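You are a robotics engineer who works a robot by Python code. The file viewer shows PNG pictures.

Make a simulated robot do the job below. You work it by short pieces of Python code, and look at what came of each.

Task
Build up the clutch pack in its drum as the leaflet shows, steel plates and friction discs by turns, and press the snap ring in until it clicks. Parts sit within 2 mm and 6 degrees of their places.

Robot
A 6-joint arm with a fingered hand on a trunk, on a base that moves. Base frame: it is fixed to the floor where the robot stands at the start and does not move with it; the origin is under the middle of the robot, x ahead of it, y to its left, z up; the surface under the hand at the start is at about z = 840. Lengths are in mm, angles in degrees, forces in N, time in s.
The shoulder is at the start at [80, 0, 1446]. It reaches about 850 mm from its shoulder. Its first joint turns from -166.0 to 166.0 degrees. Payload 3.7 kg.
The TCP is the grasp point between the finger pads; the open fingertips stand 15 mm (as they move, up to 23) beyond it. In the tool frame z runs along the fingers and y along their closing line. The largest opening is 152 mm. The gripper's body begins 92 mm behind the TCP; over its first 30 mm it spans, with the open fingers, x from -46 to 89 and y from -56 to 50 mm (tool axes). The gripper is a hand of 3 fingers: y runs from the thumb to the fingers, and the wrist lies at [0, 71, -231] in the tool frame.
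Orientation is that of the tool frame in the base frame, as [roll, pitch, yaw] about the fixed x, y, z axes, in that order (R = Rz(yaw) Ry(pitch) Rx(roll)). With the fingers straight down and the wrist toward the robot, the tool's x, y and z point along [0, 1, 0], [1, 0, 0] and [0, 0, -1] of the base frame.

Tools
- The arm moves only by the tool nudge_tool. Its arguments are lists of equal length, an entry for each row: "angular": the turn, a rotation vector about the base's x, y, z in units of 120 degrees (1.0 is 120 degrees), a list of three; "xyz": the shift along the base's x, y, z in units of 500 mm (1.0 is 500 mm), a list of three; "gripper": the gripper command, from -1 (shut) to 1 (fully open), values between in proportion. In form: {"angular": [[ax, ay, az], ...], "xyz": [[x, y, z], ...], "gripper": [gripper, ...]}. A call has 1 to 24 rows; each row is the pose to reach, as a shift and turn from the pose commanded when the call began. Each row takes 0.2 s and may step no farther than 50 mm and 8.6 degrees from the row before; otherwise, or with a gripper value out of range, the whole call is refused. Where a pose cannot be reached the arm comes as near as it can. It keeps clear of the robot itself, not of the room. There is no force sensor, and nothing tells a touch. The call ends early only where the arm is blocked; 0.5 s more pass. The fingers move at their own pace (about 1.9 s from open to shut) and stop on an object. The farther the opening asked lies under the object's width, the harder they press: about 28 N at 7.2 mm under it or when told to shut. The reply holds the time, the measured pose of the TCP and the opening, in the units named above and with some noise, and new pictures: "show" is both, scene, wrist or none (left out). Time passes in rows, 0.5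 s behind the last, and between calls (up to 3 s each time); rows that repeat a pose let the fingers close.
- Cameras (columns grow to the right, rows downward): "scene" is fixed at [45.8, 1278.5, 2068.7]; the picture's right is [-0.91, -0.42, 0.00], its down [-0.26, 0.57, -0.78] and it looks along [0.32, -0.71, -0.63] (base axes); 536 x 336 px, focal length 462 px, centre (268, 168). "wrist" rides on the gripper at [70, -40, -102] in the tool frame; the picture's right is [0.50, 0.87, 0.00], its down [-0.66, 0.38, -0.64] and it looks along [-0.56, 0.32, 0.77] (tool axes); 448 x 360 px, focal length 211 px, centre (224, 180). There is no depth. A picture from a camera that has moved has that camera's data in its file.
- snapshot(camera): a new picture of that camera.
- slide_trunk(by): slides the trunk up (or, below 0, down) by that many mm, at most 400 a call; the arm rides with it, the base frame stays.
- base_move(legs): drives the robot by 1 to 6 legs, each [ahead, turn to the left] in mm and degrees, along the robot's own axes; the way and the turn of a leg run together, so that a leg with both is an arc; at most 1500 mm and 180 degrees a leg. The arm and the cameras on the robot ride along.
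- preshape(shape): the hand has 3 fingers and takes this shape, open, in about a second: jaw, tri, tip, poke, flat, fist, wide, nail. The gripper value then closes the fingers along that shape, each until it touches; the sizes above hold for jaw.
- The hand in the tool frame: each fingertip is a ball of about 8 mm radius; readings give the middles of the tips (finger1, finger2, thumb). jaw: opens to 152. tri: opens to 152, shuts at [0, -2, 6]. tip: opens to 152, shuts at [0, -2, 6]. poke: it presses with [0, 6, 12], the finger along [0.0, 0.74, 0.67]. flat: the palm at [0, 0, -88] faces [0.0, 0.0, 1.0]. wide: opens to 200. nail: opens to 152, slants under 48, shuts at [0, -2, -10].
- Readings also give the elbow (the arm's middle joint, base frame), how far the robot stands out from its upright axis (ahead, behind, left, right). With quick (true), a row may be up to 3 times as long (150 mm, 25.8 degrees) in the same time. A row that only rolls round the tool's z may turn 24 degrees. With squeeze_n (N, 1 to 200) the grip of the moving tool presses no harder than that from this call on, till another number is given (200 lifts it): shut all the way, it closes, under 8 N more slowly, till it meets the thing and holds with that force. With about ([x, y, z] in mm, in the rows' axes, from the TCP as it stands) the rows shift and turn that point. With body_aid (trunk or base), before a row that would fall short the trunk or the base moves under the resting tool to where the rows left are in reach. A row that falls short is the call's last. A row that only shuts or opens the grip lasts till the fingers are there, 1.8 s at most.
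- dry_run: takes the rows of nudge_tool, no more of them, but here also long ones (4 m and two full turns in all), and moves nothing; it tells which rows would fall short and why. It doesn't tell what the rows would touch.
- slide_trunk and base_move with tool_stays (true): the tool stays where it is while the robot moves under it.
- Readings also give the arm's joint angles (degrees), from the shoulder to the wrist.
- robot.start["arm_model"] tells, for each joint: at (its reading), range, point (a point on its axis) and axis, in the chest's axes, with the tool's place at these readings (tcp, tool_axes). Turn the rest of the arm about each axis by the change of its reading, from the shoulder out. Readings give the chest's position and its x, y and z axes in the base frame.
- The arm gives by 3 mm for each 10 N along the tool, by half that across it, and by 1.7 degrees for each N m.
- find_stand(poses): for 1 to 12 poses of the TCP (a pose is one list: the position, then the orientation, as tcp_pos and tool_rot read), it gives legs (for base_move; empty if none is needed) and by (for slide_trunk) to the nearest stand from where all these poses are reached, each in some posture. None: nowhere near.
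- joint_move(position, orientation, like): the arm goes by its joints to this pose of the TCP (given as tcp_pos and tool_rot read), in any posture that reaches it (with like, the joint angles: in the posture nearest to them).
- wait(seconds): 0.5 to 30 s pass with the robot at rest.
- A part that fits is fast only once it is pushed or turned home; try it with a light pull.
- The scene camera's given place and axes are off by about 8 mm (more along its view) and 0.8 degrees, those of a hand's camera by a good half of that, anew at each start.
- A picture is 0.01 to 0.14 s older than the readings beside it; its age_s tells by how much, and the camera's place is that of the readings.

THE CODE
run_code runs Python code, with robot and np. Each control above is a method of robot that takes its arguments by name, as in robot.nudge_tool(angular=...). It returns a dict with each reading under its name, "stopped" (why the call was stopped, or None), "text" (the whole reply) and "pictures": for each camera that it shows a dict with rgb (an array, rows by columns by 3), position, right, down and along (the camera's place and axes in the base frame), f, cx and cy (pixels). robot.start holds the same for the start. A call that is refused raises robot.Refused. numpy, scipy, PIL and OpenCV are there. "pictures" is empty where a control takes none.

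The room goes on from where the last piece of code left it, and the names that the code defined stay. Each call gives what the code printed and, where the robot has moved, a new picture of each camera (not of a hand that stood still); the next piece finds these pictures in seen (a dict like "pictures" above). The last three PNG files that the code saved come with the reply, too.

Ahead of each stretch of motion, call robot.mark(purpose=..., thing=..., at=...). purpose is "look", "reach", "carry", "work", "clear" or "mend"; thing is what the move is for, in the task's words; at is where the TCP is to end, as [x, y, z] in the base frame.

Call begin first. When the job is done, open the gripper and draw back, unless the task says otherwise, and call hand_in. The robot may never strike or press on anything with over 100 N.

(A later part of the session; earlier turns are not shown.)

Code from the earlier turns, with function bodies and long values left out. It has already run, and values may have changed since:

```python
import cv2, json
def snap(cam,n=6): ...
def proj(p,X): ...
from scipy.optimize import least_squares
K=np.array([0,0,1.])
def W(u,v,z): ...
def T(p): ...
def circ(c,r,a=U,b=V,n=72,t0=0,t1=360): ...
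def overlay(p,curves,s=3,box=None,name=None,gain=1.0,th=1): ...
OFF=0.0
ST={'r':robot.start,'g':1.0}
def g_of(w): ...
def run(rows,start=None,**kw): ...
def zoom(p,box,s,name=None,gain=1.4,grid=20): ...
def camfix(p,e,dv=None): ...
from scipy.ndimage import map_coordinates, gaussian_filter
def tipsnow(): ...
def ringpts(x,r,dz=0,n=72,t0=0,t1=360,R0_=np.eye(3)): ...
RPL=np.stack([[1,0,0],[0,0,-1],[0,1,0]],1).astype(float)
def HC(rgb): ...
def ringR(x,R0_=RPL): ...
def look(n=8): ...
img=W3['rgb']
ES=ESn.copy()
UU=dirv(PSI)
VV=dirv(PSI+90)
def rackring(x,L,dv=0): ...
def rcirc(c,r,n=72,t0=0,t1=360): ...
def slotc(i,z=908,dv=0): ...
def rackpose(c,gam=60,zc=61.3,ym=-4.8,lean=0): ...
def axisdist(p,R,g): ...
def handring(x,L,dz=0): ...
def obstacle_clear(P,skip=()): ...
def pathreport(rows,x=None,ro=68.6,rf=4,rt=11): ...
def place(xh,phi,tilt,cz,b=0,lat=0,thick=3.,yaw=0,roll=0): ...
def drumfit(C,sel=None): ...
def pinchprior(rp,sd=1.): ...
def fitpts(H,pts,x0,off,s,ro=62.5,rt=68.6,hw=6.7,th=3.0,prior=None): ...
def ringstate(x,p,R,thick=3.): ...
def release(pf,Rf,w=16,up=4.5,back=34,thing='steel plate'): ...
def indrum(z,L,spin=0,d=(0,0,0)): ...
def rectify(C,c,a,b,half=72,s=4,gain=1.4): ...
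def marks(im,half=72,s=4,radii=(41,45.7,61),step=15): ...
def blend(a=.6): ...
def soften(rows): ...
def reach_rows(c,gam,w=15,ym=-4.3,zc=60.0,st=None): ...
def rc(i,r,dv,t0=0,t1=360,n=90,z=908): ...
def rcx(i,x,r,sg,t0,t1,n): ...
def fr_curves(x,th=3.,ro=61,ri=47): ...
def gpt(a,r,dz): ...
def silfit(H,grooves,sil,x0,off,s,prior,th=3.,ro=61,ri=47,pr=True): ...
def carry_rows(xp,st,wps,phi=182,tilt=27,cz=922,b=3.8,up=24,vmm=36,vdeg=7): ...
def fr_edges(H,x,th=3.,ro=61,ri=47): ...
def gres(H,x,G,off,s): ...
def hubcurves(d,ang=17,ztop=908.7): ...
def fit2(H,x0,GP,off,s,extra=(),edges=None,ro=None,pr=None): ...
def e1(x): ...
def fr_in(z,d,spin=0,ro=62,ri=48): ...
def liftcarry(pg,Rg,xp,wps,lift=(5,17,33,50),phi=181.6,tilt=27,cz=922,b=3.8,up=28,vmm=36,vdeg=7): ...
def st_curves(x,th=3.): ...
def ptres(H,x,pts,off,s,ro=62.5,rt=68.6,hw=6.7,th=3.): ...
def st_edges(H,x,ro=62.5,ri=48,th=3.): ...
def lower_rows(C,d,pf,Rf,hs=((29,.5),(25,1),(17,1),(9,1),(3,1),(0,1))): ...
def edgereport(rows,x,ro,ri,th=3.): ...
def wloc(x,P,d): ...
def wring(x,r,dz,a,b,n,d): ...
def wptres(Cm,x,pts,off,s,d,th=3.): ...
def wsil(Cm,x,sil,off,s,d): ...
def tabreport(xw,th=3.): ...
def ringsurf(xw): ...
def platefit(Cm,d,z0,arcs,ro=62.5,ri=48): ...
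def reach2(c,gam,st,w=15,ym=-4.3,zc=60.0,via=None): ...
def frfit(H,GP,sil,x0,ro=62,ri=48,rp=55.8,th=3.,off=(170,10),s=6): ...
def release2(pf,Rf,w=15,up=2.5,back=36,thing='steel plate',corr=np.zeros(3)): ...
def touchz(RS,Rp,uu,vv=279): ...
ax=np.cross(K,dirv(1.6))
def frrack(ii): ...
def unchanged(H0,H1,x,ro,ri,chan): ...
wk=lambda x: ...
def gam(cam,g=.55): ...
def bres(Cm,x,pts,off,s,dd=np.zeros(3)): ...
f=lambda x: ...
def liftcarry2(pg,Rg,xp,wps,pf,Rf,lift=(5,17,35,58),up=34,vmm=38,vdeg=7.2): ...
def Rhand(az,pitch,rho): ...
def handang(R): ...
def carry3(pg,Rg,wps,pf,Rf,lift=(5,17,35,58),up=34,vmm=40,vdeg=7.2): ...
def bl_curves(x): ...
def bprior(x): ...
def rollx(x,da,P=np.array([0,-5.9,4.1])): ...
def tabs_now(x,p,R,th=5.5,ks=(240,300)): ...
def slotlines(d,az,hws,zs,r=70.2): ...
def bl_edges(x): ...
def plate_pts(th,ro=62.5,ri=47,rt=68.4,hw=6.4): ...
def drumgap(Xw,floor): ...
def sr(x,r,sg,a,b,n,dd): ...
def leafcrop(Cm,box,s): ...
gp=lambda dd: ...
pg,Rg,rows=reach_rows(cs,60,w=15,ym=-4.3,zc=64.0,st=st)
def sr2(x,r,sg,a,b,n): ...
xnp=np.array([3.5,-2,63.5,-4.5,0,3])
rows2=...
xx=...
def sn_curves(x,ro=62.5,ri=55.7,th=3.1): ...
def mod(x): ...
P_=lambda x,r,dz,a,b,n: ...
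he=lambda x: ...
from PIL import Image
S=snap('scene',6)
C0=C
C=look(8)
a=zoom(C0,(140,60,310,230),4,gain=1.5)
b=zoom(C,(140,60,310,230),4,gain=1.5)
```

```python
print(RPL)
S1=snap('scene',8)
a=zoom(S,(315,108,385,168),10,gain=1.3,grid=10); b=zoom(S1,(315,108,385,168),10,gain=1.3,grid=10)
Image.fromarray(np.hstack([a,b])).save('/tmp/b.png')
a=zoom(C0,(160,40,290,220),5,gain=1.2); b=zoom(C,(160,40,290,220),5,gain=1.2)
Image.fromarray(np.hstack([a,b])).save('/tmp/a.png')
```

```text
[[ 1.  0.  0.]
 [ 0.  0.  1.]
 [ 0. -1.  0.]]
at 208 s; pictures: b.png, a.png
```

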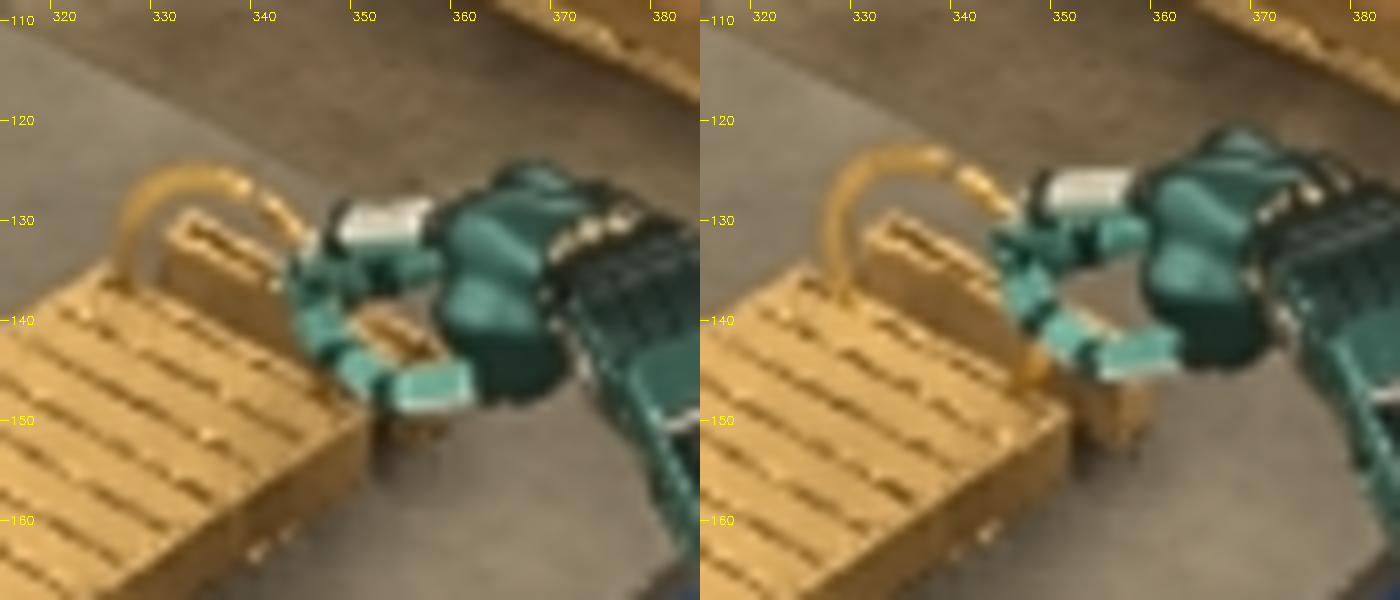

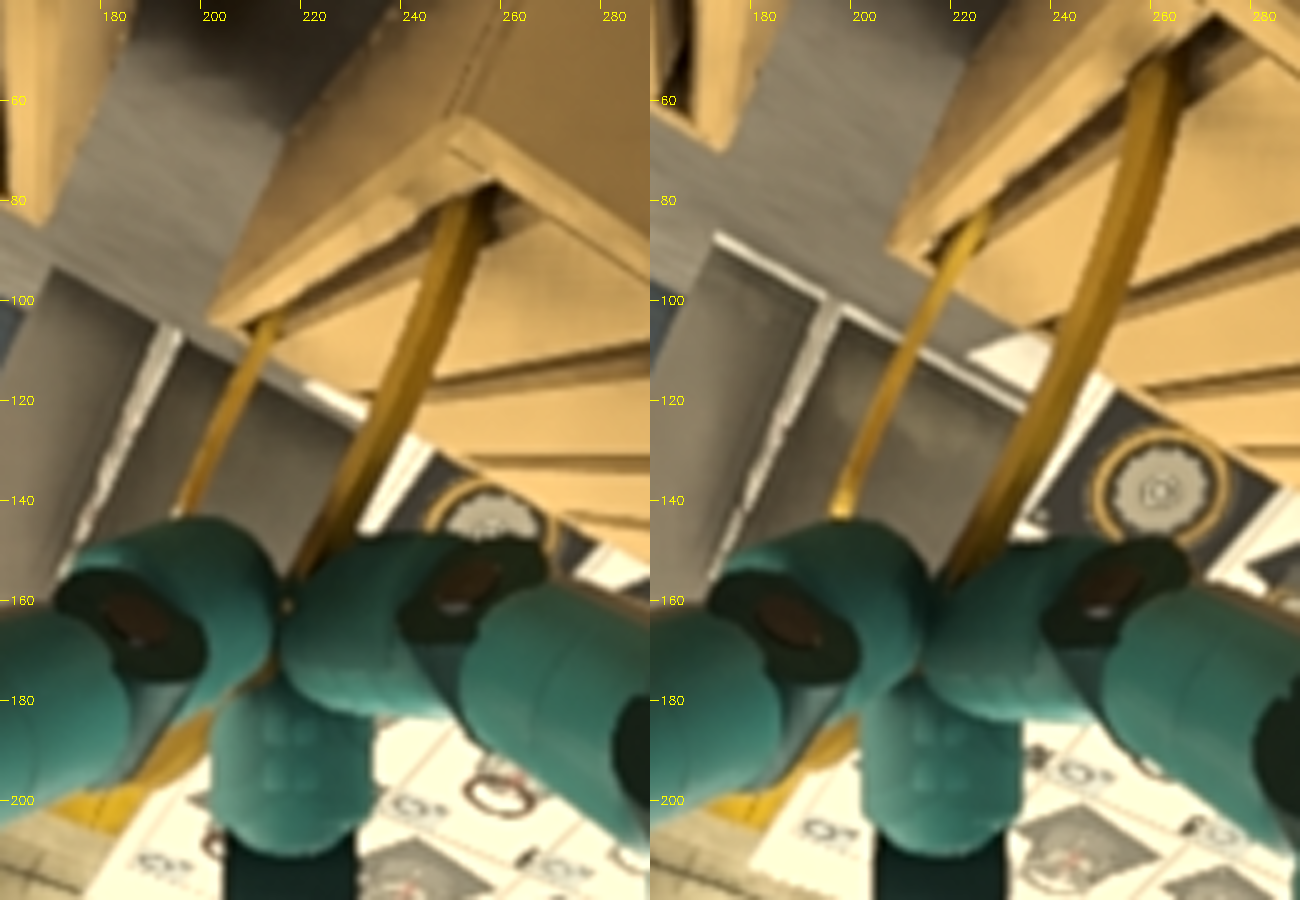

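```python
print(OFF)
C=look(24)
def tipsT(n=12):
    out=[];ws=[]
    for i in range(n):
        r=robot.snapshot(camera='wrist')
        if i==0: print([k for k in r.keys()])
    return r
r=tipsT(1); print(r['text'])
```

```text
0.0
['stopped', 'text', 'taken', 'pictures']
taken
at 208 s; pictures: none, as the robot has not moved
```

```python
print(ST['r']['fingertips'], ST['r']['text'][:900])
H0=HC(C0['rgb']); H1=HC(C['rgb'])
def prof(H,y,x0,x1):
    im=np.asarray(H['rgb'],float)
    print(y,' '.join('%d:%d/%d/%d'%(x,*im[y,x]) for x in range(x0,x1)))
for y,x0,x1 in [(100,247,262),(120,240,254),(135,231,246),(145,224,240)]: prof(H1,y,x0,x1)
for y,x0,x1 in [(105,210,222),(120,201,212),(135,195,206)]: prof(H1,y,x0,x1)
a=overlay(H0,sn_curves(xnp,62.5,54.8,3),5,(160,40,290,220),gain=1.2); b=overlay(H1,sn_curves(xnp,62.5,54.8,3),5,(160,40,290,220),gain=1.2)
Image.fromarray(np.hstack([a,b])).save('/tmp/a.png')
```

```text
[[4.0, 3.2, 3.7], [-5.2, 3.2, 4.7], [0.5, -9.3, 7.5]] clock: 208.5
tcp_pos: [414.3, -314.3, 956.9]
tool_rot: [-179.8, 59.6, 159.3]
gripper_width: 1.7
shape: jaw
fingertips: [[4.0, 3.2, 3.7], [-5.2, 3.2, 4.7], [0.5, -9.3, 7.5]]
joint angles: [106.2, 4.4, 0.0, 101.5, -20.4, -41.1, -89.5]
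elbow: [88.6, 22.8, 1031.9]
joints allow a turn about the tool's z of: [300.0, -30.0]
trunk travel left (down, up): [-733.0, 107.0]
robot x, y, heading: [1.6, 5.3, 55.4]
stands out: [268.0, 268.0, 304.0, 542.0]
chest position: [3.5, 5.1, 1372.5]
chest axes: [[0.5666, 0.824, 0.0002], [-0.824, 0.5666, 0.0002], [0.0, -0.0002, 1.0]]
100 247:144/104/32 248:135/97/26 249:119/82/15 250:111/76/10 251:110/75/11 252:110/75/13 253:111/76/19 254:112/79/29 255:112/81/37 256:112/83/42 257:120/92/51 258:131/102/60 259:133/103/60 260:134/104/59 261:138/106/60
120 240:114/82/16 241:109/78/13 242:108/78/16 243:104/76/21 244:106/81/37 245:157/138/102 246:219/204/172 247:220/206/175 248:213/200/168 249:222/210/180 250:197/187/160 251:129/120/100 252:66/60/45 253:51/45/33
135 231:112/82/27 232:100/73/20 233:83/59/9 234:81/59/11 235:81/60/15 236:77/58/17 237:104/87/53 238:172/158/128 239:212/200/173 240:171/162/139 241:97/89/73 242:54/49/37 243:52/48/39 244:54/50/43 245:54/50/42
145 224:60/41/12 225:64/44/10 226:65/45/9 227:63/44/7 228:60/43/5 229:61/44/7 230:59/44/9 231:60/46/15 232:123/111/84 233:205/193/166 234:233/221/192 235:223/210/182 236:192/181/155 237:154/144/120 238:116/108/89 239:78/72/58
105 210:97/83/56 211:115/93/55 212:130/100/46 213:138/103/35 214:139/104/34 215:136/106/48 216:129/106/64 217:120/104/75 218:116/104/82 219:115/105/84 220:115/105/84 221:115/105/84
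120 201:101/90/67 202:103/90/66 203:107/90/59 204:120/96/52 205:133/100/42 206:133/95/27 207:134/95/28 208:131/97/42 209:116/91/52 210:103/87/59 211:96/85/62
135 195:77/67/49 196:79/66/44 197:94/75/42 198:123/97/48 199:134/101/40 200:123/88/25 201:115/82/27 202:104/78/38 203:89/72/45 204:81/70/51 205:80/71/54
at 208 s; pictures: a.png
```

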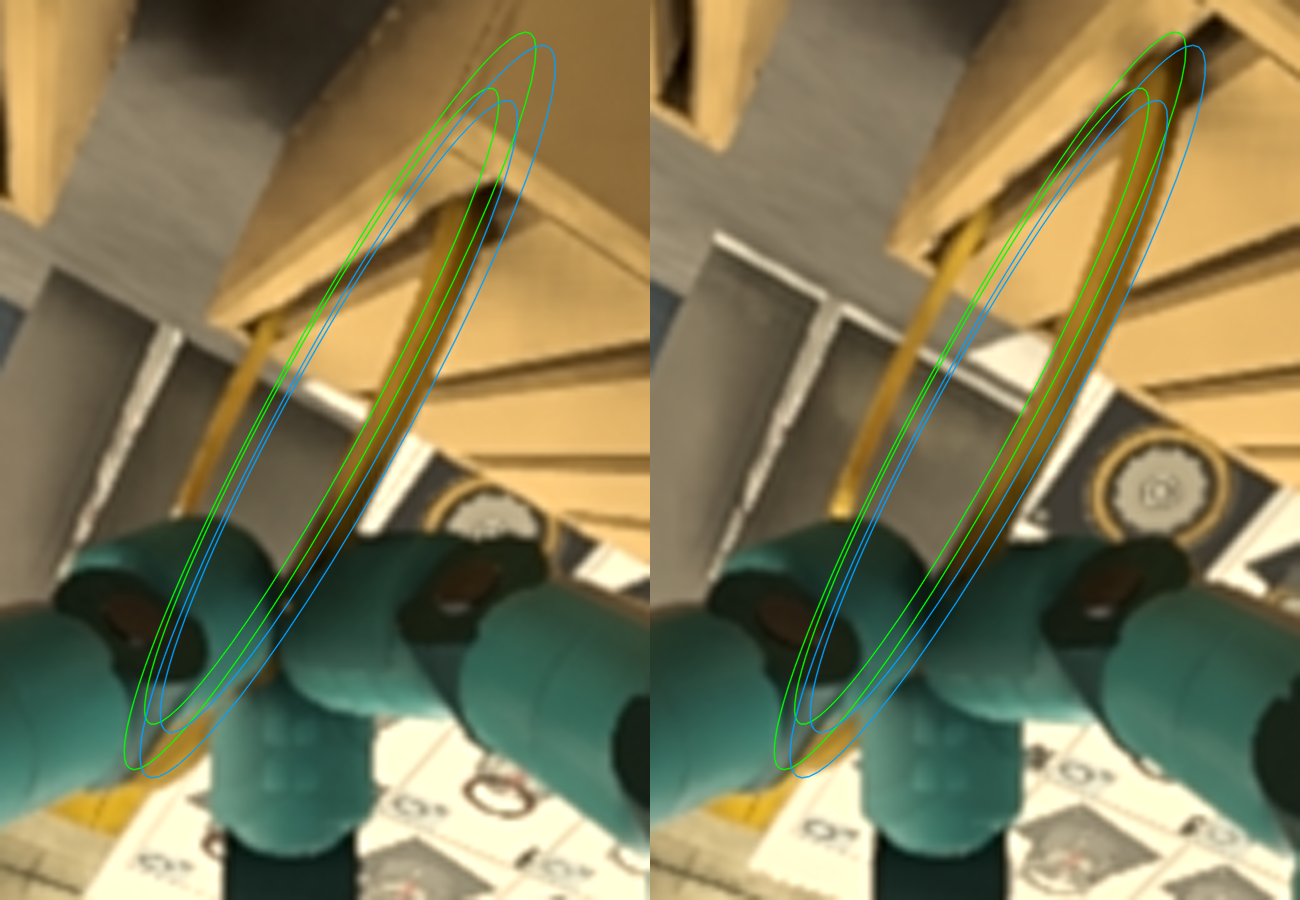

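```python
ro_,ri_,th_=62.5,54.8,3.0
def mk(nl,nr,fl,fr,up):
    return [(ri_,0,-10,95,*p) for p in nl]+[(ro_,th_,-10,95,*p) for p in nr]+[(ro_,0,200,350,*p) for p in fl]+[(ri_,th_,200,350,*p) for p in fr]+[(ro_,th_,95,170,*p) for p in up]
z5=lambda x,y:((x-160)*5,(y-40)*5)
sil1=mk([(482,80),(459,200),(431,300),(392,400),(336,500),(300,560)],[(526,100),(505,200),(477,300),z5(245.55,120.5),z5(238.1,135.5),z5(232.8,145.5)],
        [z5(211.5,105.5),z5(204.3,120.5),z5(197.9,135.5),(311,230)],[z5(216.3,105.5),z5(209.6,120.5),z5(202.7,135.5),(335,230)],[(205,750),(170,772)])
pri=lambda x:[(x[5]-0)/.01]
x1=silfit(H1,[],sil1,[3.5,-8,63.5,4,0,0],(160,40),5,pri)
sil0=mk([(441,210),(415,300),(378,400),(328,500),(298,555)],[(477,250),(461,300),(421,400),(392,460),(364,510)],
        [(255,330),(215,400),(184,470),(174,500)],[(279,330),(238,400),(208,470),(198,500)],[(205,755),(170,780)])
x0=silfit(H0,[],sil0,[3.5,-8,63.5,4,0,0],(160,40),5,pri)
a=overlay(H0,sn_curves(x0,62.5,54.8,3),5,(160,40,290,220),gain=1.2); b=overlay(H1,sn_curves(x1,62.5,54.8,3),5,(160,40,290,220),gain=1.2)
Image.fromarray(np.hstack([a,b])).save('/tmp/a.png')
for x,c in((x0,C0),(x1,C)):
    p,R=c['tcp']; Rr=R@ringR(x); print('centre table',T(p+R@x[:3]+Rr[:,2]*1.5).round(1),'normal',T(Rr[:,2]).round(3),'VV',T(VV).round(3))
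    for tp in np.array([[5.5,3.1,4.0],[-5.2,3.2,4.7],[0.5,-9.3,7.5]]):
        l=ringR(x).T@(tp-x[:3]); print('  tip r',np.hypot(*l[:2]).round(1),'dz',l[2].round(1))
```

```text
[ 3.88 -5.29 65.28  0.75  0.73 -0.  ] sd [1.44 0.52 1.78 0.25 0.34 0.01] 
 [-1.1  0.  -1.2 -1.8 -0.7 -0.4  1.4  0.9 -0.4  0.6  0.6  0.6 -0.2 -0.4
 -0.4  0.2  0.1  0.6  0.1 -0.1  0.3 -0.3 -0. ]
[-5.83 -4.33 70.51  1.13 -0.51 -0.  ] sd [1.69 0.51 1.74 0.25 0.48 0.01] 
 [-0.2 -0.1 -0.5 -0.1 -0.1  0.   0.   0.2  0.4  1.   0.1 -0.7 -0.5  0.
  0.3 -0.4  0.1  0.6 -0.3  0.  -0. ]
centre table [ 567.2 -137.1  908. ] normal [-0.006  1.    -0.003] VV [-0.028  1.     0.   ]
  tip r 67.6 dz 6.0
  tip r 65.9 dz 6.2
  tip r 63.2 dz -6.3
centre table [ 556.9 -136.7  920.2] normal [-0.021  1.    -0.019] VV [-0.028  1.     0.   ]
  tip r 61.4 dz 7.6
  tip r 61.4 dz 7.6
  tip r 57.8 dz -4.8
at 208 s; pictures: a.png
```

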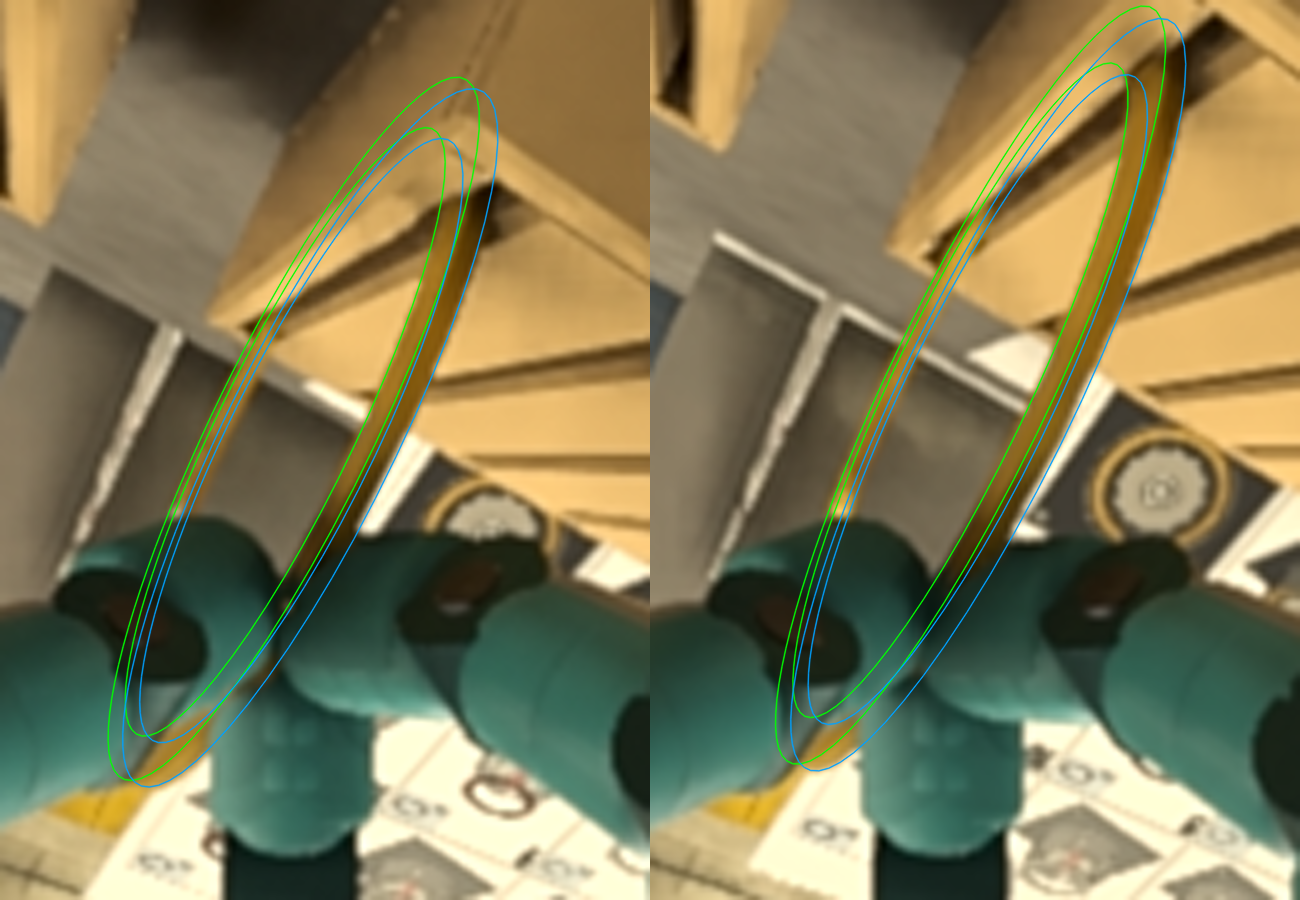

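```python
p1=pg+K*4
robot.mark(purpose='mend',thing='snap ring',at=p1.tolist())
r=run([(pg+K*9,Rg,-1),(p1,Rg,-1),(p1,Rg,g_of(15))],start=ST['cmd'])
C2=look(16); H2=HC(C2['rgb'])
print(ST['r']['fingertips'])
zoom(C2,(160,50,290,220),7,'/tmp/a.png',gain=1.3,grid=10);
```

```text
t 210.3 stopped None uvz [ 504.8 -136.   944.4] rot [-180.0, 59.7, 159.1] w 13.9 q [106.3, 4.4, 0.0, 98.8, -21.1, -38.5, -88.2] chest [3.5, 5.3, 1372.5]
[[12.9, 7.8, 6.0], [-13.5, 7.8, 5.7], [-0.4, -15.9, 5.8]]
at 211 s; pictures: scene, wrist, a.png
```

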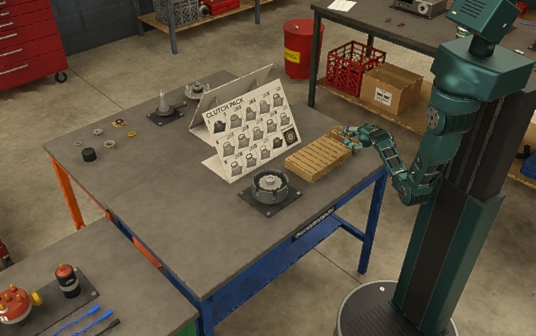

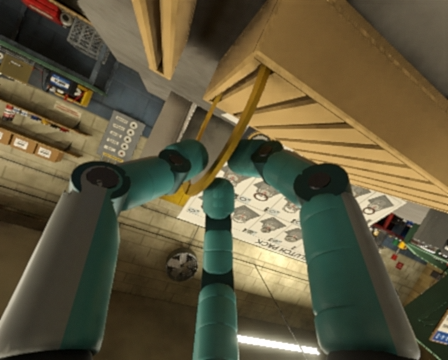

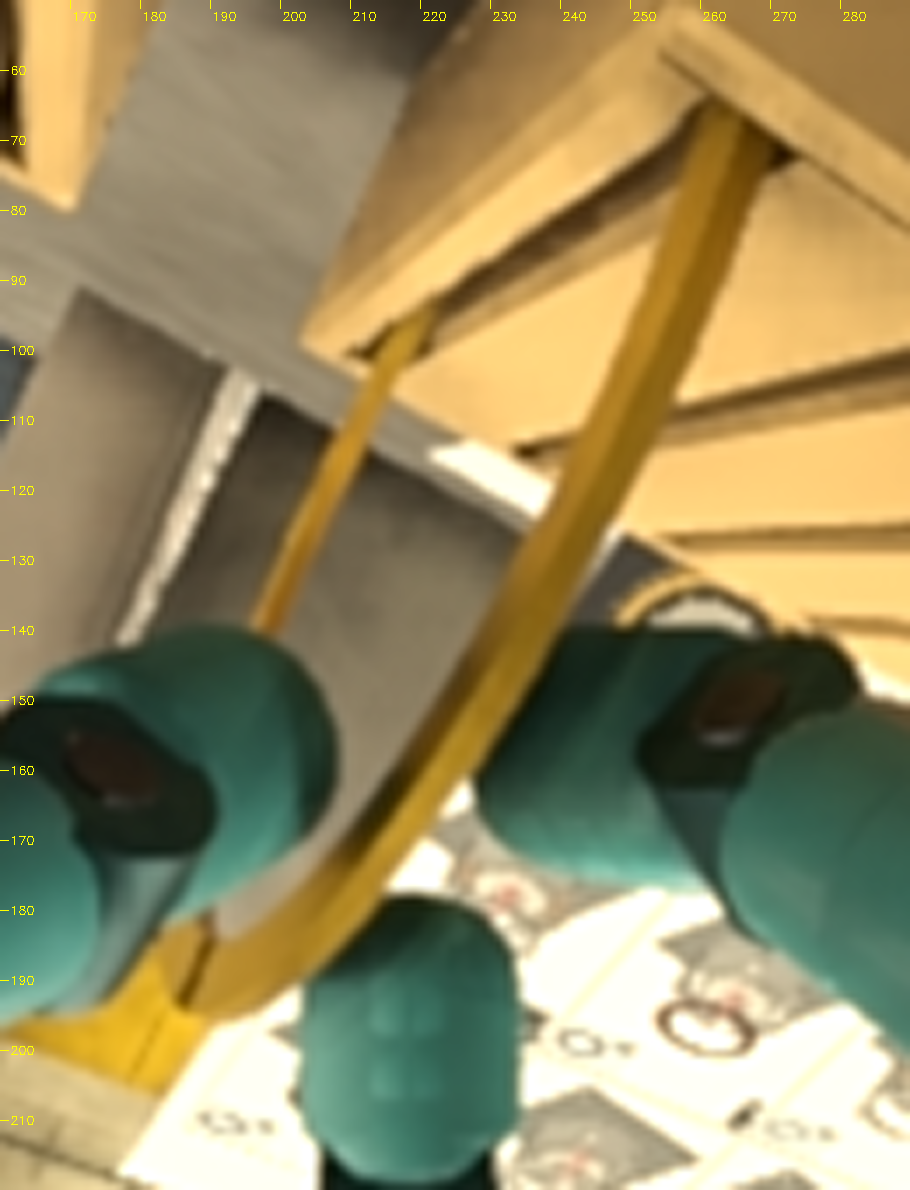

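```python
def mk2(nl,nr,fl,fr,mid):
    return [(ri_,0,-10,150,*p) for p in nl]+[(ro_,th_,-10,150,*p) for p in nr]+[(ro_,0,200,350,*p) for p in fl]+[(ri_,th_,200,350,*p) for p in fr]+[(ro_,0,-10,150,*p) for p in mid]
sil2=mk2([(690,150),(646,290),(603,395),(556,490),(500,590),(450,675),(385,770),(330,850),(270,908)],
         [(752,190),(718,290),(679,390),(631,490),(575,595),(520,695),(445,810),(395,880),(330,955),(280,993)],
         [(378,350),(337,430),(296,510),(262,595)],[(397,380),(362,450),(320,525),(287,595)],[(690,280),(640,410),(520,640),(440,775)])
p,R=C2['tcp']
def pri2(x,zc=907.7,sd=.7):
    c=T(p+R@np.array(x[:3])+R@ringR(x)[:,2]*1.5); return [x[5]/.01,(c[2]-zc)/sd]
for pr_ in (pri,pri2):
    x2=silfit(H2,[],sil2,[3.5,-4,60,1,0,0],(160,50),7,pr_)
    Rr=R@ringR(x2); print('centre table',T(p+R@x2[:3]+Rr[:,2]*1.5).round(1),'normal',T(Rr[:,2]).round(3))
overlay(H2,sn_curves(x2,62.5,54.8,3),7,(160,50,290,220),'/tmp/a.png',gain=1.2);
```

```text
[ 5.62 -5.81 61.39  0.83 -1.37 -0.  ] sd [1.55 0.49 1.78 0.25 0.48 0.01] 
 [-0.2 -0.1 -0.1  0.1  0.6  0.6  0.9  0.1  0.5  0.4  0.4  0.1  0.3  0.4
 -0.  -0.1 -0.4 -0.6 -0.  -0.2  0.1 -0.1  0.5  0.1  0.5 -0.1 -0.3 -0.7
 -1.4 -1.2 -1.7 -0. ]
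centre table [ 555.1 -138.6  909. ] normal [-0.002  1.     0.013]
[ 6.53 -5.85 61.51  0.96 -1.02  0.  ] sd [1.32 0.5  1.83 0.23 0.36 0.01] 
 [-0.1 -0.2 -0.2  0.1  0.6  0.6  0.9  0.2  0.4  0.5  0.4  0.1  0.3  0.4
  0.  -0.1 -0.4 -0.6 -0.2 -0.   0.1 -0.2  0.3  0.2  0.5 -0.2 -0.5 -0.7
 -1.4 -1.2 -1.6  0.   0.3]
centre table [ 554.7 -138.6  908.2] normal [-0.003  1.     0.006]
at 211 s; pictures: a.png
```

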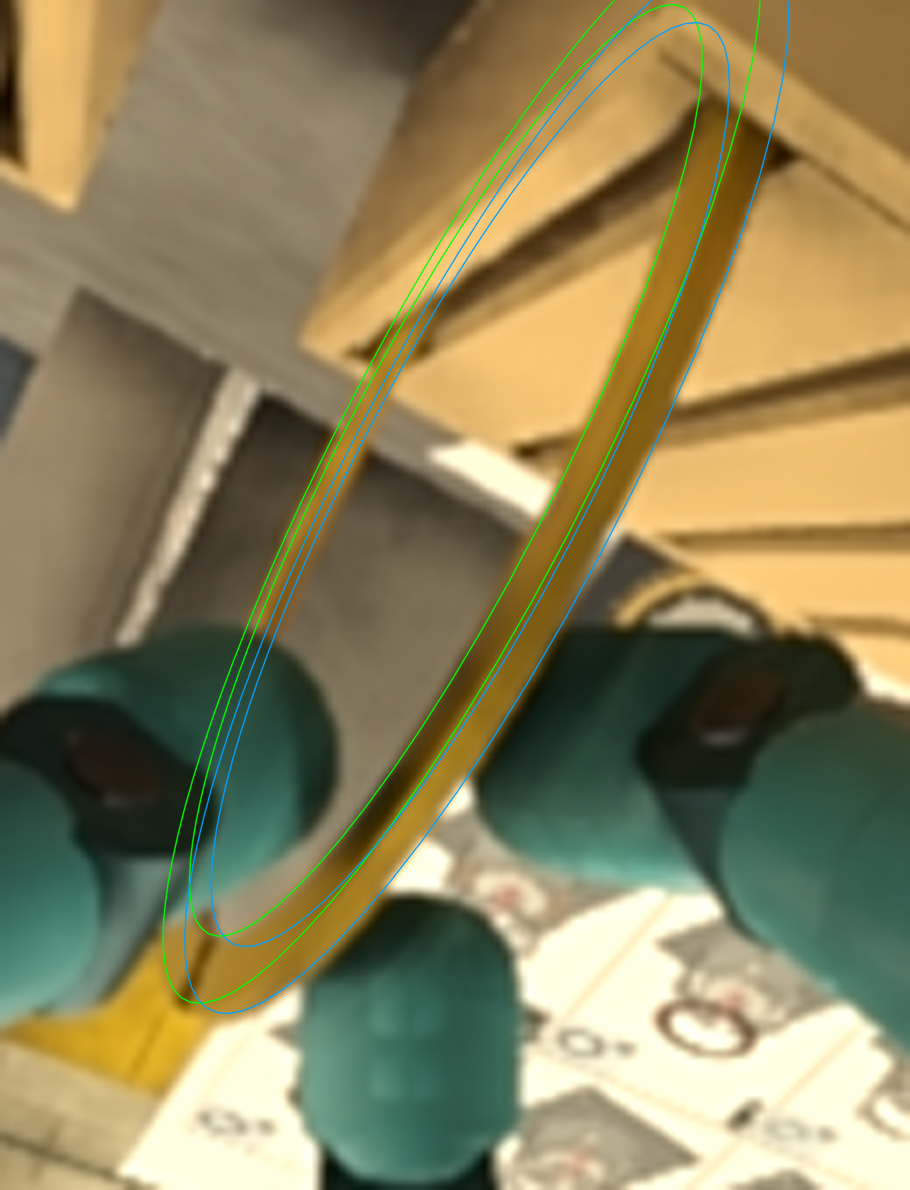

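```python
def silfit2(Hs,sils,offs,ss,x0s,priors,dims=(62.5,55.5,3.3),dsd=(.3,3,2)):
    n=len(Hs)
    def f(y):
        ro,ri,th=y[-3:]; out=[]
        for k in range(n):
            x=y[6*k:6*k+6]
            for rr,dz,t0,t1,px,py in sils[k]:
                P=proj(Hs[k],ringpts(x,ro if rr>60 else ri,th if dz>0 else 0,200,t0,t1,R0_=RPL)); q=np.array([offs[k][0]+px/ss[k],offs[k][1]+py/ss[k]]); i=np.clip(np.linalg.norm(P-q,axis=1).argmin(),1,len(P)-2)
                t=P[i+1]-P[i-1]; t/=np.linalg.norm(t); d=q-P[i]; out.append((t[0]*d[1]-t[1]*d[0])/.4)
            out+=list(priors[k](x))
        return np.r_[out,(y[-3:]-dims)/np.array(dsd)]
    s_=least_squares(f,np.r_[np.concatenate(x0s),dims],loss='soft_l1')
    sd=np.sqrt(np.diag(np.linalg.pinv(s_.jac.T@s_.jac)))
    for k in range(n): print(s_.x[6*k:6*k+6].round(2),'sd',sd[6*k:6*k+6].round(2))
    print('dims',s_.x[-3:].round(2),sd[-3:].round(2),'rms',(s_.fun*.4).std().round(2)); return s_.x
y=silfit2([H2],[sil2],[(160,50)],[7],[x2],[pri2]); x2=y[:6]
Rr=R@ringR(x2); print('centre table',T(p+R@x2[:3]+Rr[:,2]*1.5).round(1),'normal',T(Rr[:,2]).round(3))
y=silfit2([H2,H1,H0],[sil2,sil1,sil0],[(160,50),(160,40),(160,40)],[7,5,5],[x2,x1,x0],[pri2,pri,pri])
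overlay(H2,sn_curves(y[:6],*y[-3:]),7,(160,50,290,220),'/tmp/a.png',gain=1.2);
for k,c in enumerate((C2,C,C0)):
    x=y[6*k:6*k+6]; p_,R_=c['tcp']; Rr=R_@ringR(x); print('centre table',T(p_+R_@x[:3]+Rr[:,2]*1.7).round(1),'outer edge z at x=0',(x[2]-np.sqrt(62.5**2-x[0]**2)).round(1))
```

```text
[ 8.46 -6.23 58.5   1.01 -0.69  0.  ] sd [1.64 0.6  2.37 0.23 0.35 0.01]
dims [62.54 52.88  2.2 ] [0.3  0.52 0.2 ] rms 0.35
centre table [ 551.2 -139.1  908. ] normal [-0.005  1.     0.001]
[ 8.31 -6.2  59.    1.01 -0.68 -0.  ] sd [1.4  0.53 2.07 0.22 0.32 0.01]
[ 5.28 -5.34 63.63  0.73  0.91 -0.  ] sd [1.38 0.46 1.75 0.21 0.37 0.01]
[-4.55 -4.52 68.41  1.08 -0.51 -0.  ] sd [1.85 0.54 2.03 0.27 0.55 0.01]
dims [62.53 53.61  2.32] [0.3  0.54 0.18] rms 0.5
centre table [ 551.7 -138.8  907.9] outer edge z at x=0 -2.9
centre table [ 554.8 -136.5  919.9] outer edge z at x=0 1.4
centre table [ 564.7 -137.2  907.9] outer edge z at x=0 6.1
at 211 s; pictures: a.png
```

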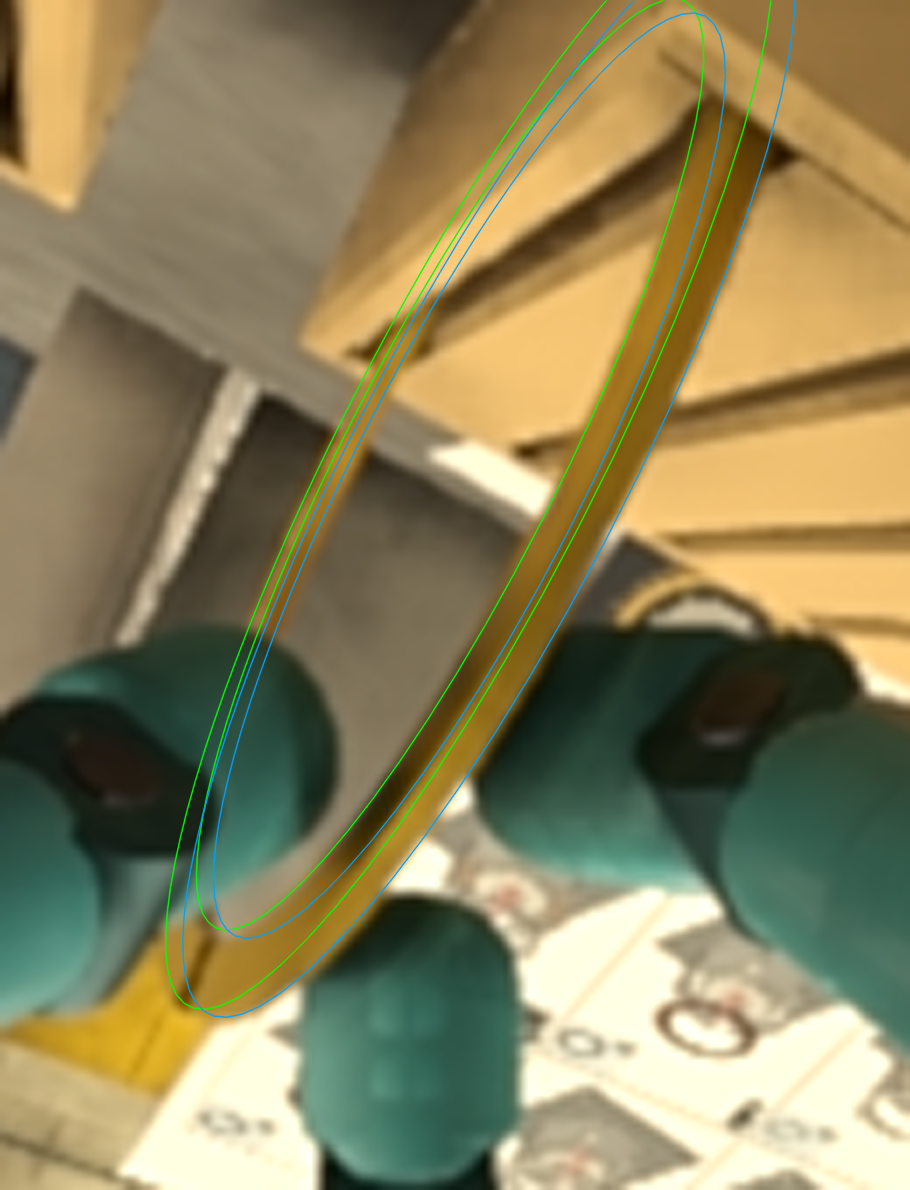

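```python
import matplotlib; matplotlib.use('Agg'); import matplotlib.pyplot as plt
C2=look(40); H2=HC(C2['rgb']); img=np.asarray(H2['rgb'],float)
xx=y[:6]; dims=y[-3:]
ts=[35,45,55,65,75,85,92,100,108,118]
fig,ax=plt.subplots(3,4,figsize=(16,11)); ax=ax.ravel()
for k,t in enumerate(ts+[290,270]):
    P=proj(H2,ringpts(xx,62.5,0,3,t-1,t+1,R0_=RPL)); tt=P[2]-P[0]; tt/=np.linalg.norm(tt); n=np.array([tt[1],-tt[0]]); n*=np.sign(n[0])
    s=np.arange(-10,10,.1); acc=0
    for dt in np.linspace(-2,2,7):
        P0=proj(H2,ringpts(xx,62.5,0,3,t+dt-1,t+dt+1,R0_=RPL))[1]; Q=P0+s[:,None]*n
        acc=acc+np.stack([map_coordinates(img[...,c],[Q[:,1]-.5,Q[:,0]-.5],order=3) for c in range(3)],1)/7
    ax[k].plot(s,acc.mean(1),'k'); ax[k].plot(s,acc[:,0],'r'); ax[k].plot(s,acc[:,2],'b'); ax[k].set_title(str(t)+' '+str(P[1].round())); ax[k].grid(); ax[k].set_xticks(range(-10,11,2))
    for rr,dz,c in ((dims[1],0,'g'),(62.5,0,'g'),(62.5,dims[2],'c'),(dims[1],dims[2],'m')):
        A=proj(H2,ringpts(xx,rr,dz,300,t-25,t+25,R0_=RPL))-P[1]; i=np.abs(A@tt).argmin(); ax[k].axvline(A[i]@n,color=c)
plt.tight_layout(); plt.savefig('/tmp/a.png',dpi=80)
```

```text
Traceback (most recent call last):
  File "code173", line 1, in <module>
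    import matplotlib; matplotlib.use('Agg'); import matplotlib.pyplot as plt
    ^^^^^^^^^^^^^^^^^
ModuleNotFoundError: No module named 'matplotlib'
at 211 s; pictures: none, as the robot has not moved
```

```python
C2=look(40); H2=HC(C2['rgb']); img=np.asarray(H2['rgb'],float)
xx=y[:6].copy(); dims=y[-3:].copy()
def strip(H,xx,dims,ts,half=11,sc=16,rep=8):
    img=np.asarray(H['rgb'],float); rows=[];marks=[]; s=np.arange(-half,half,1/sc)
    for t in ts:
        P=proj(H,ringpts(xx,dims[0],0,3,t-1,t+1,R0_=RPL)); tt=P[2]-P[0]; tt/=np.linalg.norm(tt); n=np.array([tt[1],-tt[0]]); n*=np.sign(n[0])
        Q=P[1]+s[:,None]*n
        row=np.stack([map_coordinates(img[...,c],[Q[:,1]-.5,Q[:,0]-.5],order=3) for c in range(3)],1); rows.append(row); m=[]
        for rr,dz in ((dims[1],0),(dims[0],0),(dims[0],dims[2]),(dims[1],dims[2])):
            A=proj(H,ringpts(xx,rr,dz,300,t-25,t+25,R0_=RPL))-P[1]; i=np.abs(A@tt).argmin(); m.append(A[i]@n)
        marks.append(m)
    im=np.clip(np.repeat(np.array(rows),rep,0)*1.5,0,255).astype('uint8').copy()
    for k,m in enumerate(marks):
        if k%4==0:
            for v,c in zip(m,((0,255,0),(0,255,0),(0,200,255),(255,0,255))): cv2.line(im,(int((v+half)*sc),k*rep),(int((v+half)*sc),k*rep+rep),c,1)
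        if k%10==0: cv2.putText(im,str(ts[k]),(2,k*rep+10),0,.4,(255,0,0),1)
    return im,np.array(rows),np.array(marks),s
im,rws,mk_,s=strip(H2,xx,dims,list(range(15,130)))
im2,rws2,mk2_,s=strip(H2,xx,dims,list(range(215,330)))
Image.fromarray(np.hstack([im,im2])).save('/tmp/a.png')
L=rws.mean(2)
for t in (45,55,65,75,85,92,100):
    pr=L[t-15-2:t-15+3].mean(0); d=np.gradient(pr)*16
    pk=[i for i in range(1,len(d)-1) if abs(d[i])>=abs(d[i-1]) and abs(d[i])>abs(d[i+1]) and abs(d[i])>3]
    print(t,'model',mk_[t-15].round(1),'edges',[(round(s[i],1),round(d[i])) for i in pk])
```

```text
45 model [-5.9  0.   4.2 -2. ] edges [(np.float64(-9.0), 9), (np.float64(-6.2), -20), (np.float64(-0.8), -14), (np.float64(1.4), 3), (np.float64(4.6), 44)]
55 model [-5.4  0.   4.3 -1.3] edges [(np.float64(-5.8), -43), (np.float64(-3.6), 3), (np.float64(-1.2), -14), (np.float64(4.4), 31), (np.float64(6.9), -8)]
65 model [-5.1  0.   4.3 -1. ] edges [(np.float64(-7.8), 8), (np.float64(-5.6), -51), (np.float64(-1.2), -12), (np.float64(4.1), 49), (np.float64(6.0), -34), (np.float64(7.9), 3)]
75 model [-5.  -0.   4.2 -1.1] edges [(np.float64(-5.6), -22), (np.float64(-1.4), 10), (np.float64(2.6), 4), (np.float64(4.9), -33), (np.float64(6.9), 5)]
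85 model [-5.1  0.   4.  -1.4] edges [(np.float64(-5.5), -34), (np.float64(-1.4), 34), (np.float64(3.7), 39), (np.float64(5.9), -41), (np.float64(10.3), 3)]
92 model [-5.3 -0.   3.8 -1.8] edges [(np.float64(-9.8), 33), (np.float64(-5.4), -43), (np.float64(-1.3), 41), (np.float64(3.9), 65), (np.float64(9.4), -44)]
100 model [-5.9 -0.   3.6 -2.7] edges [(np.float64(-10.2), 19), (np.float64(-5.8), -24), (np.float64(-2.7), -4), (np.float64(-0.8), 13), (np.float64(2.4), 5), (np.float64(4.6), -43), (np.float64(6.7), 3)]
at 211 s; pictures: a.png
```

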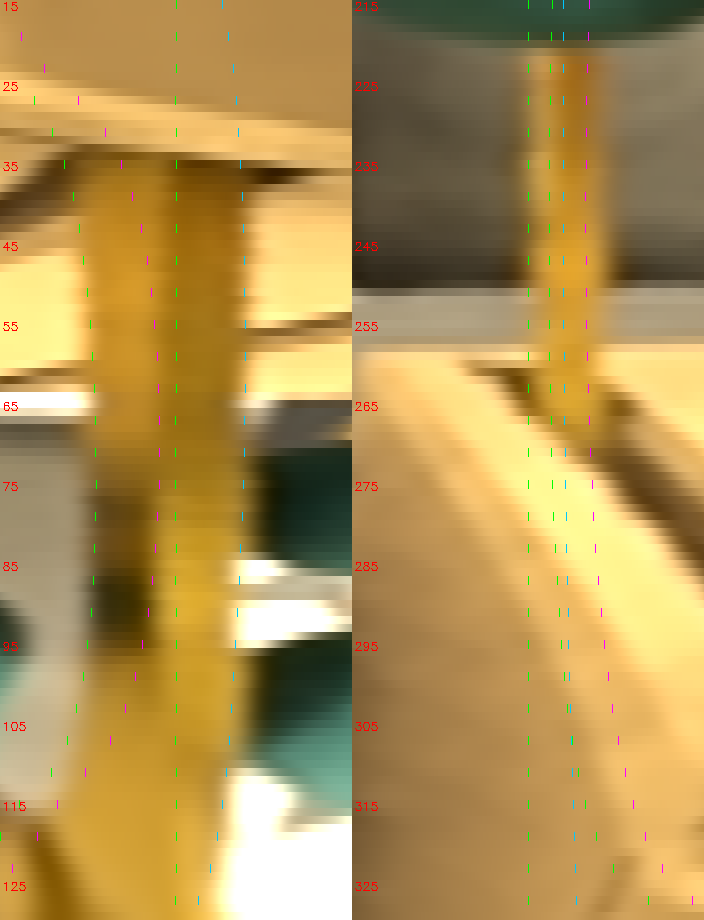

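```python
def at_(t,v):
    P=proj(H2,ringpts(xx,dims[0],0,3,t-1,t+1,R0_=RPL)); tt=P[2]-P[0]; tt/=np.linalg.norm(tt); n=np.array([tt[1],-tt[0]]); n*=np.sign(n[0]); return tuple(P[1]+v*n)
L2=rws2; 
for t in (225,235,245,255,262):
    a=rws2[t-215-2:t-215+3].mean(0); pr=a[:,0]; d=np.gradient(pr)*16; d2=np.gradient(a[:,0]-a[:,2])*16
    print(t,mk2_[t-215].round(1),'R',s[d.argmax()].round(2),s[d.argmin()].round(2),'R-B',s[d2.argmax()].round(2),s[d2.argmin()].round(2))
for t in (105,110,115,120,125):
    pr=L[t-15-1:t-15+2].mean(0); d=np.gradient(pr)*16
    print(t,[(float(round(s[i],1)),round(d[i])) for i in range(1,len(d)-1) if abs(d[i])>=abs(d[i-1]) and abs(d[i])>abs(d[i+1]) and abs(d[i])>6])
sil3=mk2([at_(45,-6.2),at_(55,-5.8),at_(65,-5.5),at_(75,-5.6),at_(85,-5.5),at_(92,-5.4),at_(100,-5.8),at_(110,-7.0)],
         [at_(45,4.7),at_(55,4.6),at_(65,4.4),at_(75,4.7),at_(85,4.1),at_(92,4.1),at_(100,4.4),at_(115,3.2),at_(122,2.5)],
         [at_(225,-.2),at_(235,-.2),at_(245,-.1)],[at_(225,4.8),at_(235,4.7),at_(245,4.8),at_(255,4.8)],
         [at_(45,-.8),at_(55,-1.2),at_(65,-1.2),at_(75,-1.4),at_(85,-1.4),at_(92,-1.3)])
p,R=C2['tcp']
y3=silfit2([H2],[sil3],[(0,0)],[1],[x2],[pri2]); x2=y3[:6]
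Rr=R@ringR(x2); print('centre table',T(p+R@x2[:3]+Rr[:,2]*1.5).round(1),'normal',T(Rr[:,2]).round(3),'outer edge z at x=0',(x2[2]-np.sqrt(62.5**2-x2[0]**2)).round(1))
print('cmd',T(ST['cmd'][0]),'read',T(p))
overlay(H2,sn_curves(x2,*y3[-3:]),7,(160,50,290,220),'/tmp/a.png',gain=1.2);
```

```text
225 [1.4 0.  2.2 3.7] R 0.06 1.94 R-B 0.25 4.31
235 [1.3 0.  2.2 3.6] R 0.0 4.81 R-B 0.12 4.56
245 [1.3 0.  2.2 3.6] R 0.19 4.88 R-B 0.31 4.75
255 [1.4 0.  2.2 3.7] R 0.44 4.88 R-B 0.62 4.44
262 [1.4 0.  2.3 3.8] R 0.25 -1.56 R-B 0.62 4.19
105 [(-6.1, -14), (4.4, -38), (7.9, 10), (10.4, 9)]
110 [(-6.6, -14), (3.2, 18), (5.2, -21)]
115 [(-10.8, 17), (-7.2, -9), (3.5, 74), (6.9, -61)]
120 [(-9.5, -25), (-7.4, 30), (0.0, 9), (3.2, 53), (6.0, -10), (7.5, 11)]
125 [(-9.0, -28), (-6.2, 26), (0.3, 10), (2.9, 53), (5.4, -11), (7.8, 9)]
[ 8.07 -6.33 59.42  0.59 -0.61 -0.  ] sd [1.67 0.54 1.99 0.18 0.35 0.01]
dims [62.52 54.83  3.27] [0.3  0.43 0.17] rms 0.2
centre table [ 552.1 -139.1  907.9] normal [-0.012  1.     0.003] outer edge z at x=0 -2.6
cmd [ 503.67711402 -137.85567842  943.7       ] read [ 504.8088877  -135.550958    944.89850496]
at 211 s; pictures: a.png
```

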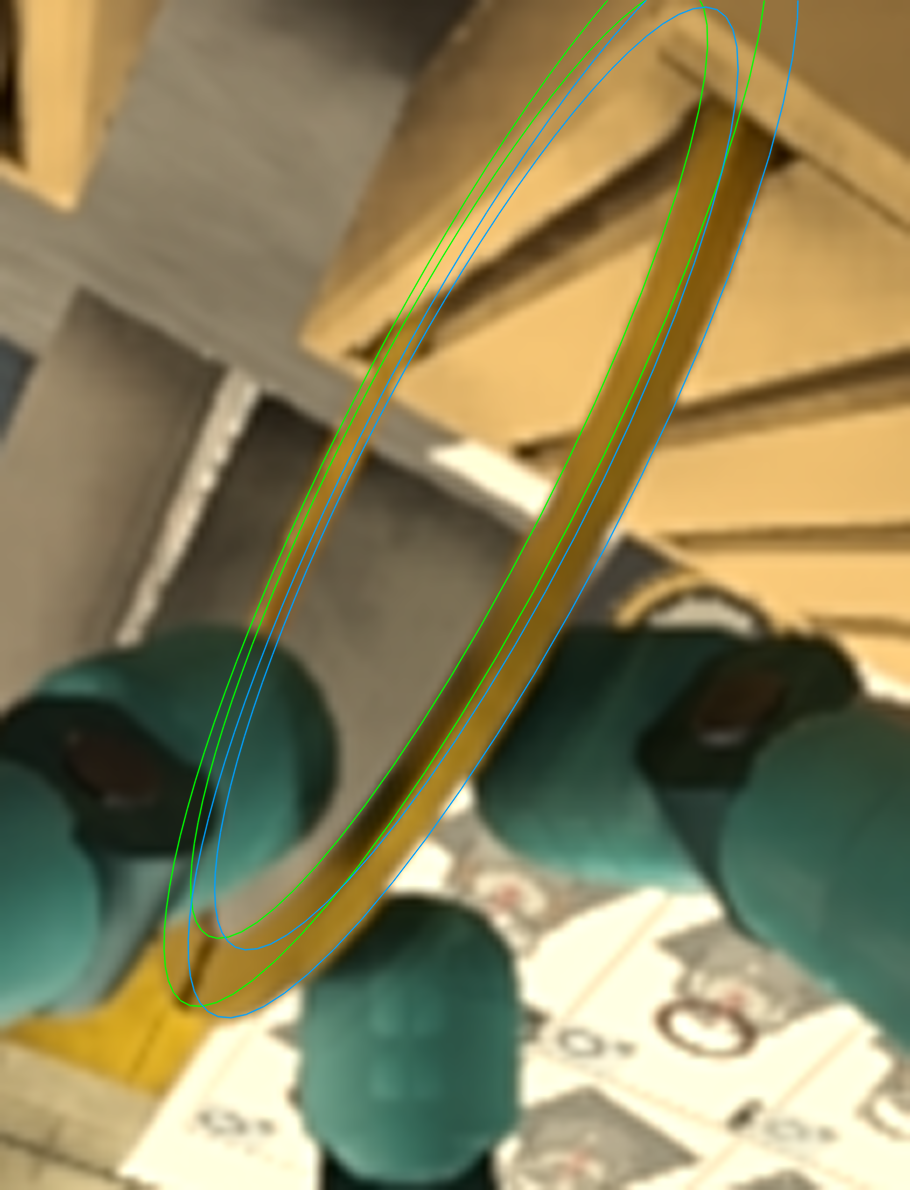

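```python
S2=snap('scene',40); Sf=camfix(S2,ES); Sf['rgb']=S2['rgb']
def ray(c,px,py): 
    d=np.array(c['along'])+np.array(c['right'])*(px-c['cx'])/c['f']+np.array(c['down'])*(py-c['cy'])/c['f']; return np.array(c['position']),d
def onz(c,px,py,z):
    o,d=ray(c,px,py); return o+d*(z-o[2])/d[2]
for q in [(261.3,63.8),(273.5,72.2),(222,93.5),(209,100.3),(255,51.5),(202.5,98)]: print(q,T(onz(C2,*q,884)).round(1))
def wring(u,z,v=-138.5,r=58.7,t0=0,t1=360,n=90): return circ(W(u,v,z),r,UU,K,n,t0,t1)
ims=[]
for Sx,u,z in ((S,564.7,907.9),(S1,554.8,919.9),(S2,552.1,907.9)):
    c=camfix(Sx,ES); c['rgb']=Sx['rgb']
    ims.append(overlay(c,[wring(u,z,r=62.5),wring(u,z,r=54.8)],12,(320,116,358,156),gain=1.2))
Image.fromarray(np.hstack(ims)).save('/tmp/a.png')
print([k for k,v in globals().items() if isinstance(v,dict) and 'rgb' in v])
```

```text
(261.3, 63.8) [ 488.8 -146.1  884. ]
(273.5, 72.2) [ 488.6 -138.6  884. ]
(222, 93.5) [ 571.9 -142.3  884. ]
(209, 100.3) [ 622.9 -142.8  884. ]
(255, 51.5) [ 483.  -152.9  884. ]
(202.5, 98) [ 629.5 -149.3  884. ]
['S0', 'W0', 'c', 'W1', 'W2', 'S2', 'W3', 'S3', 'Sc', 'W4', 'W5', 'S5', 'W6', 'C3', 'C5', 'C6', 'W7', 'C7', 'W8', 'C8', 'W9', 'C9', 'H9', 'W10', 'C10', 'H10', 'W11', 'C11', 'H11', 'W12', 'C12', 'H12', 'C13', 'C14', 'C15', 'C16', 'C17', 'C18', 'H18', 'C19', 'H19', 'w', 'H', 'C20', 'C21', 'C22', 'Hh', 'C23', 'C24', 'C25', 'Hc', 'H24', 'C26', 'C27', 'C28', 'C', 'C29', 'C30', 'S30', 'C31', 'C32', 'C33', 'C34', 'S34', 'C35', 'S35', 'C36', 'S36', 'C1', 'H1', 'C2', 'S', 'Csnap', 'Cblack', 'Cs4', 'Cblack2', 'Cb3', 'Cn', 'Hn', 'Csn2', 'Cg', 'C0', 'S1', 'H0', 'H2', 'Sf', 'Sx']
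at 211 s; pictures: a.png
```

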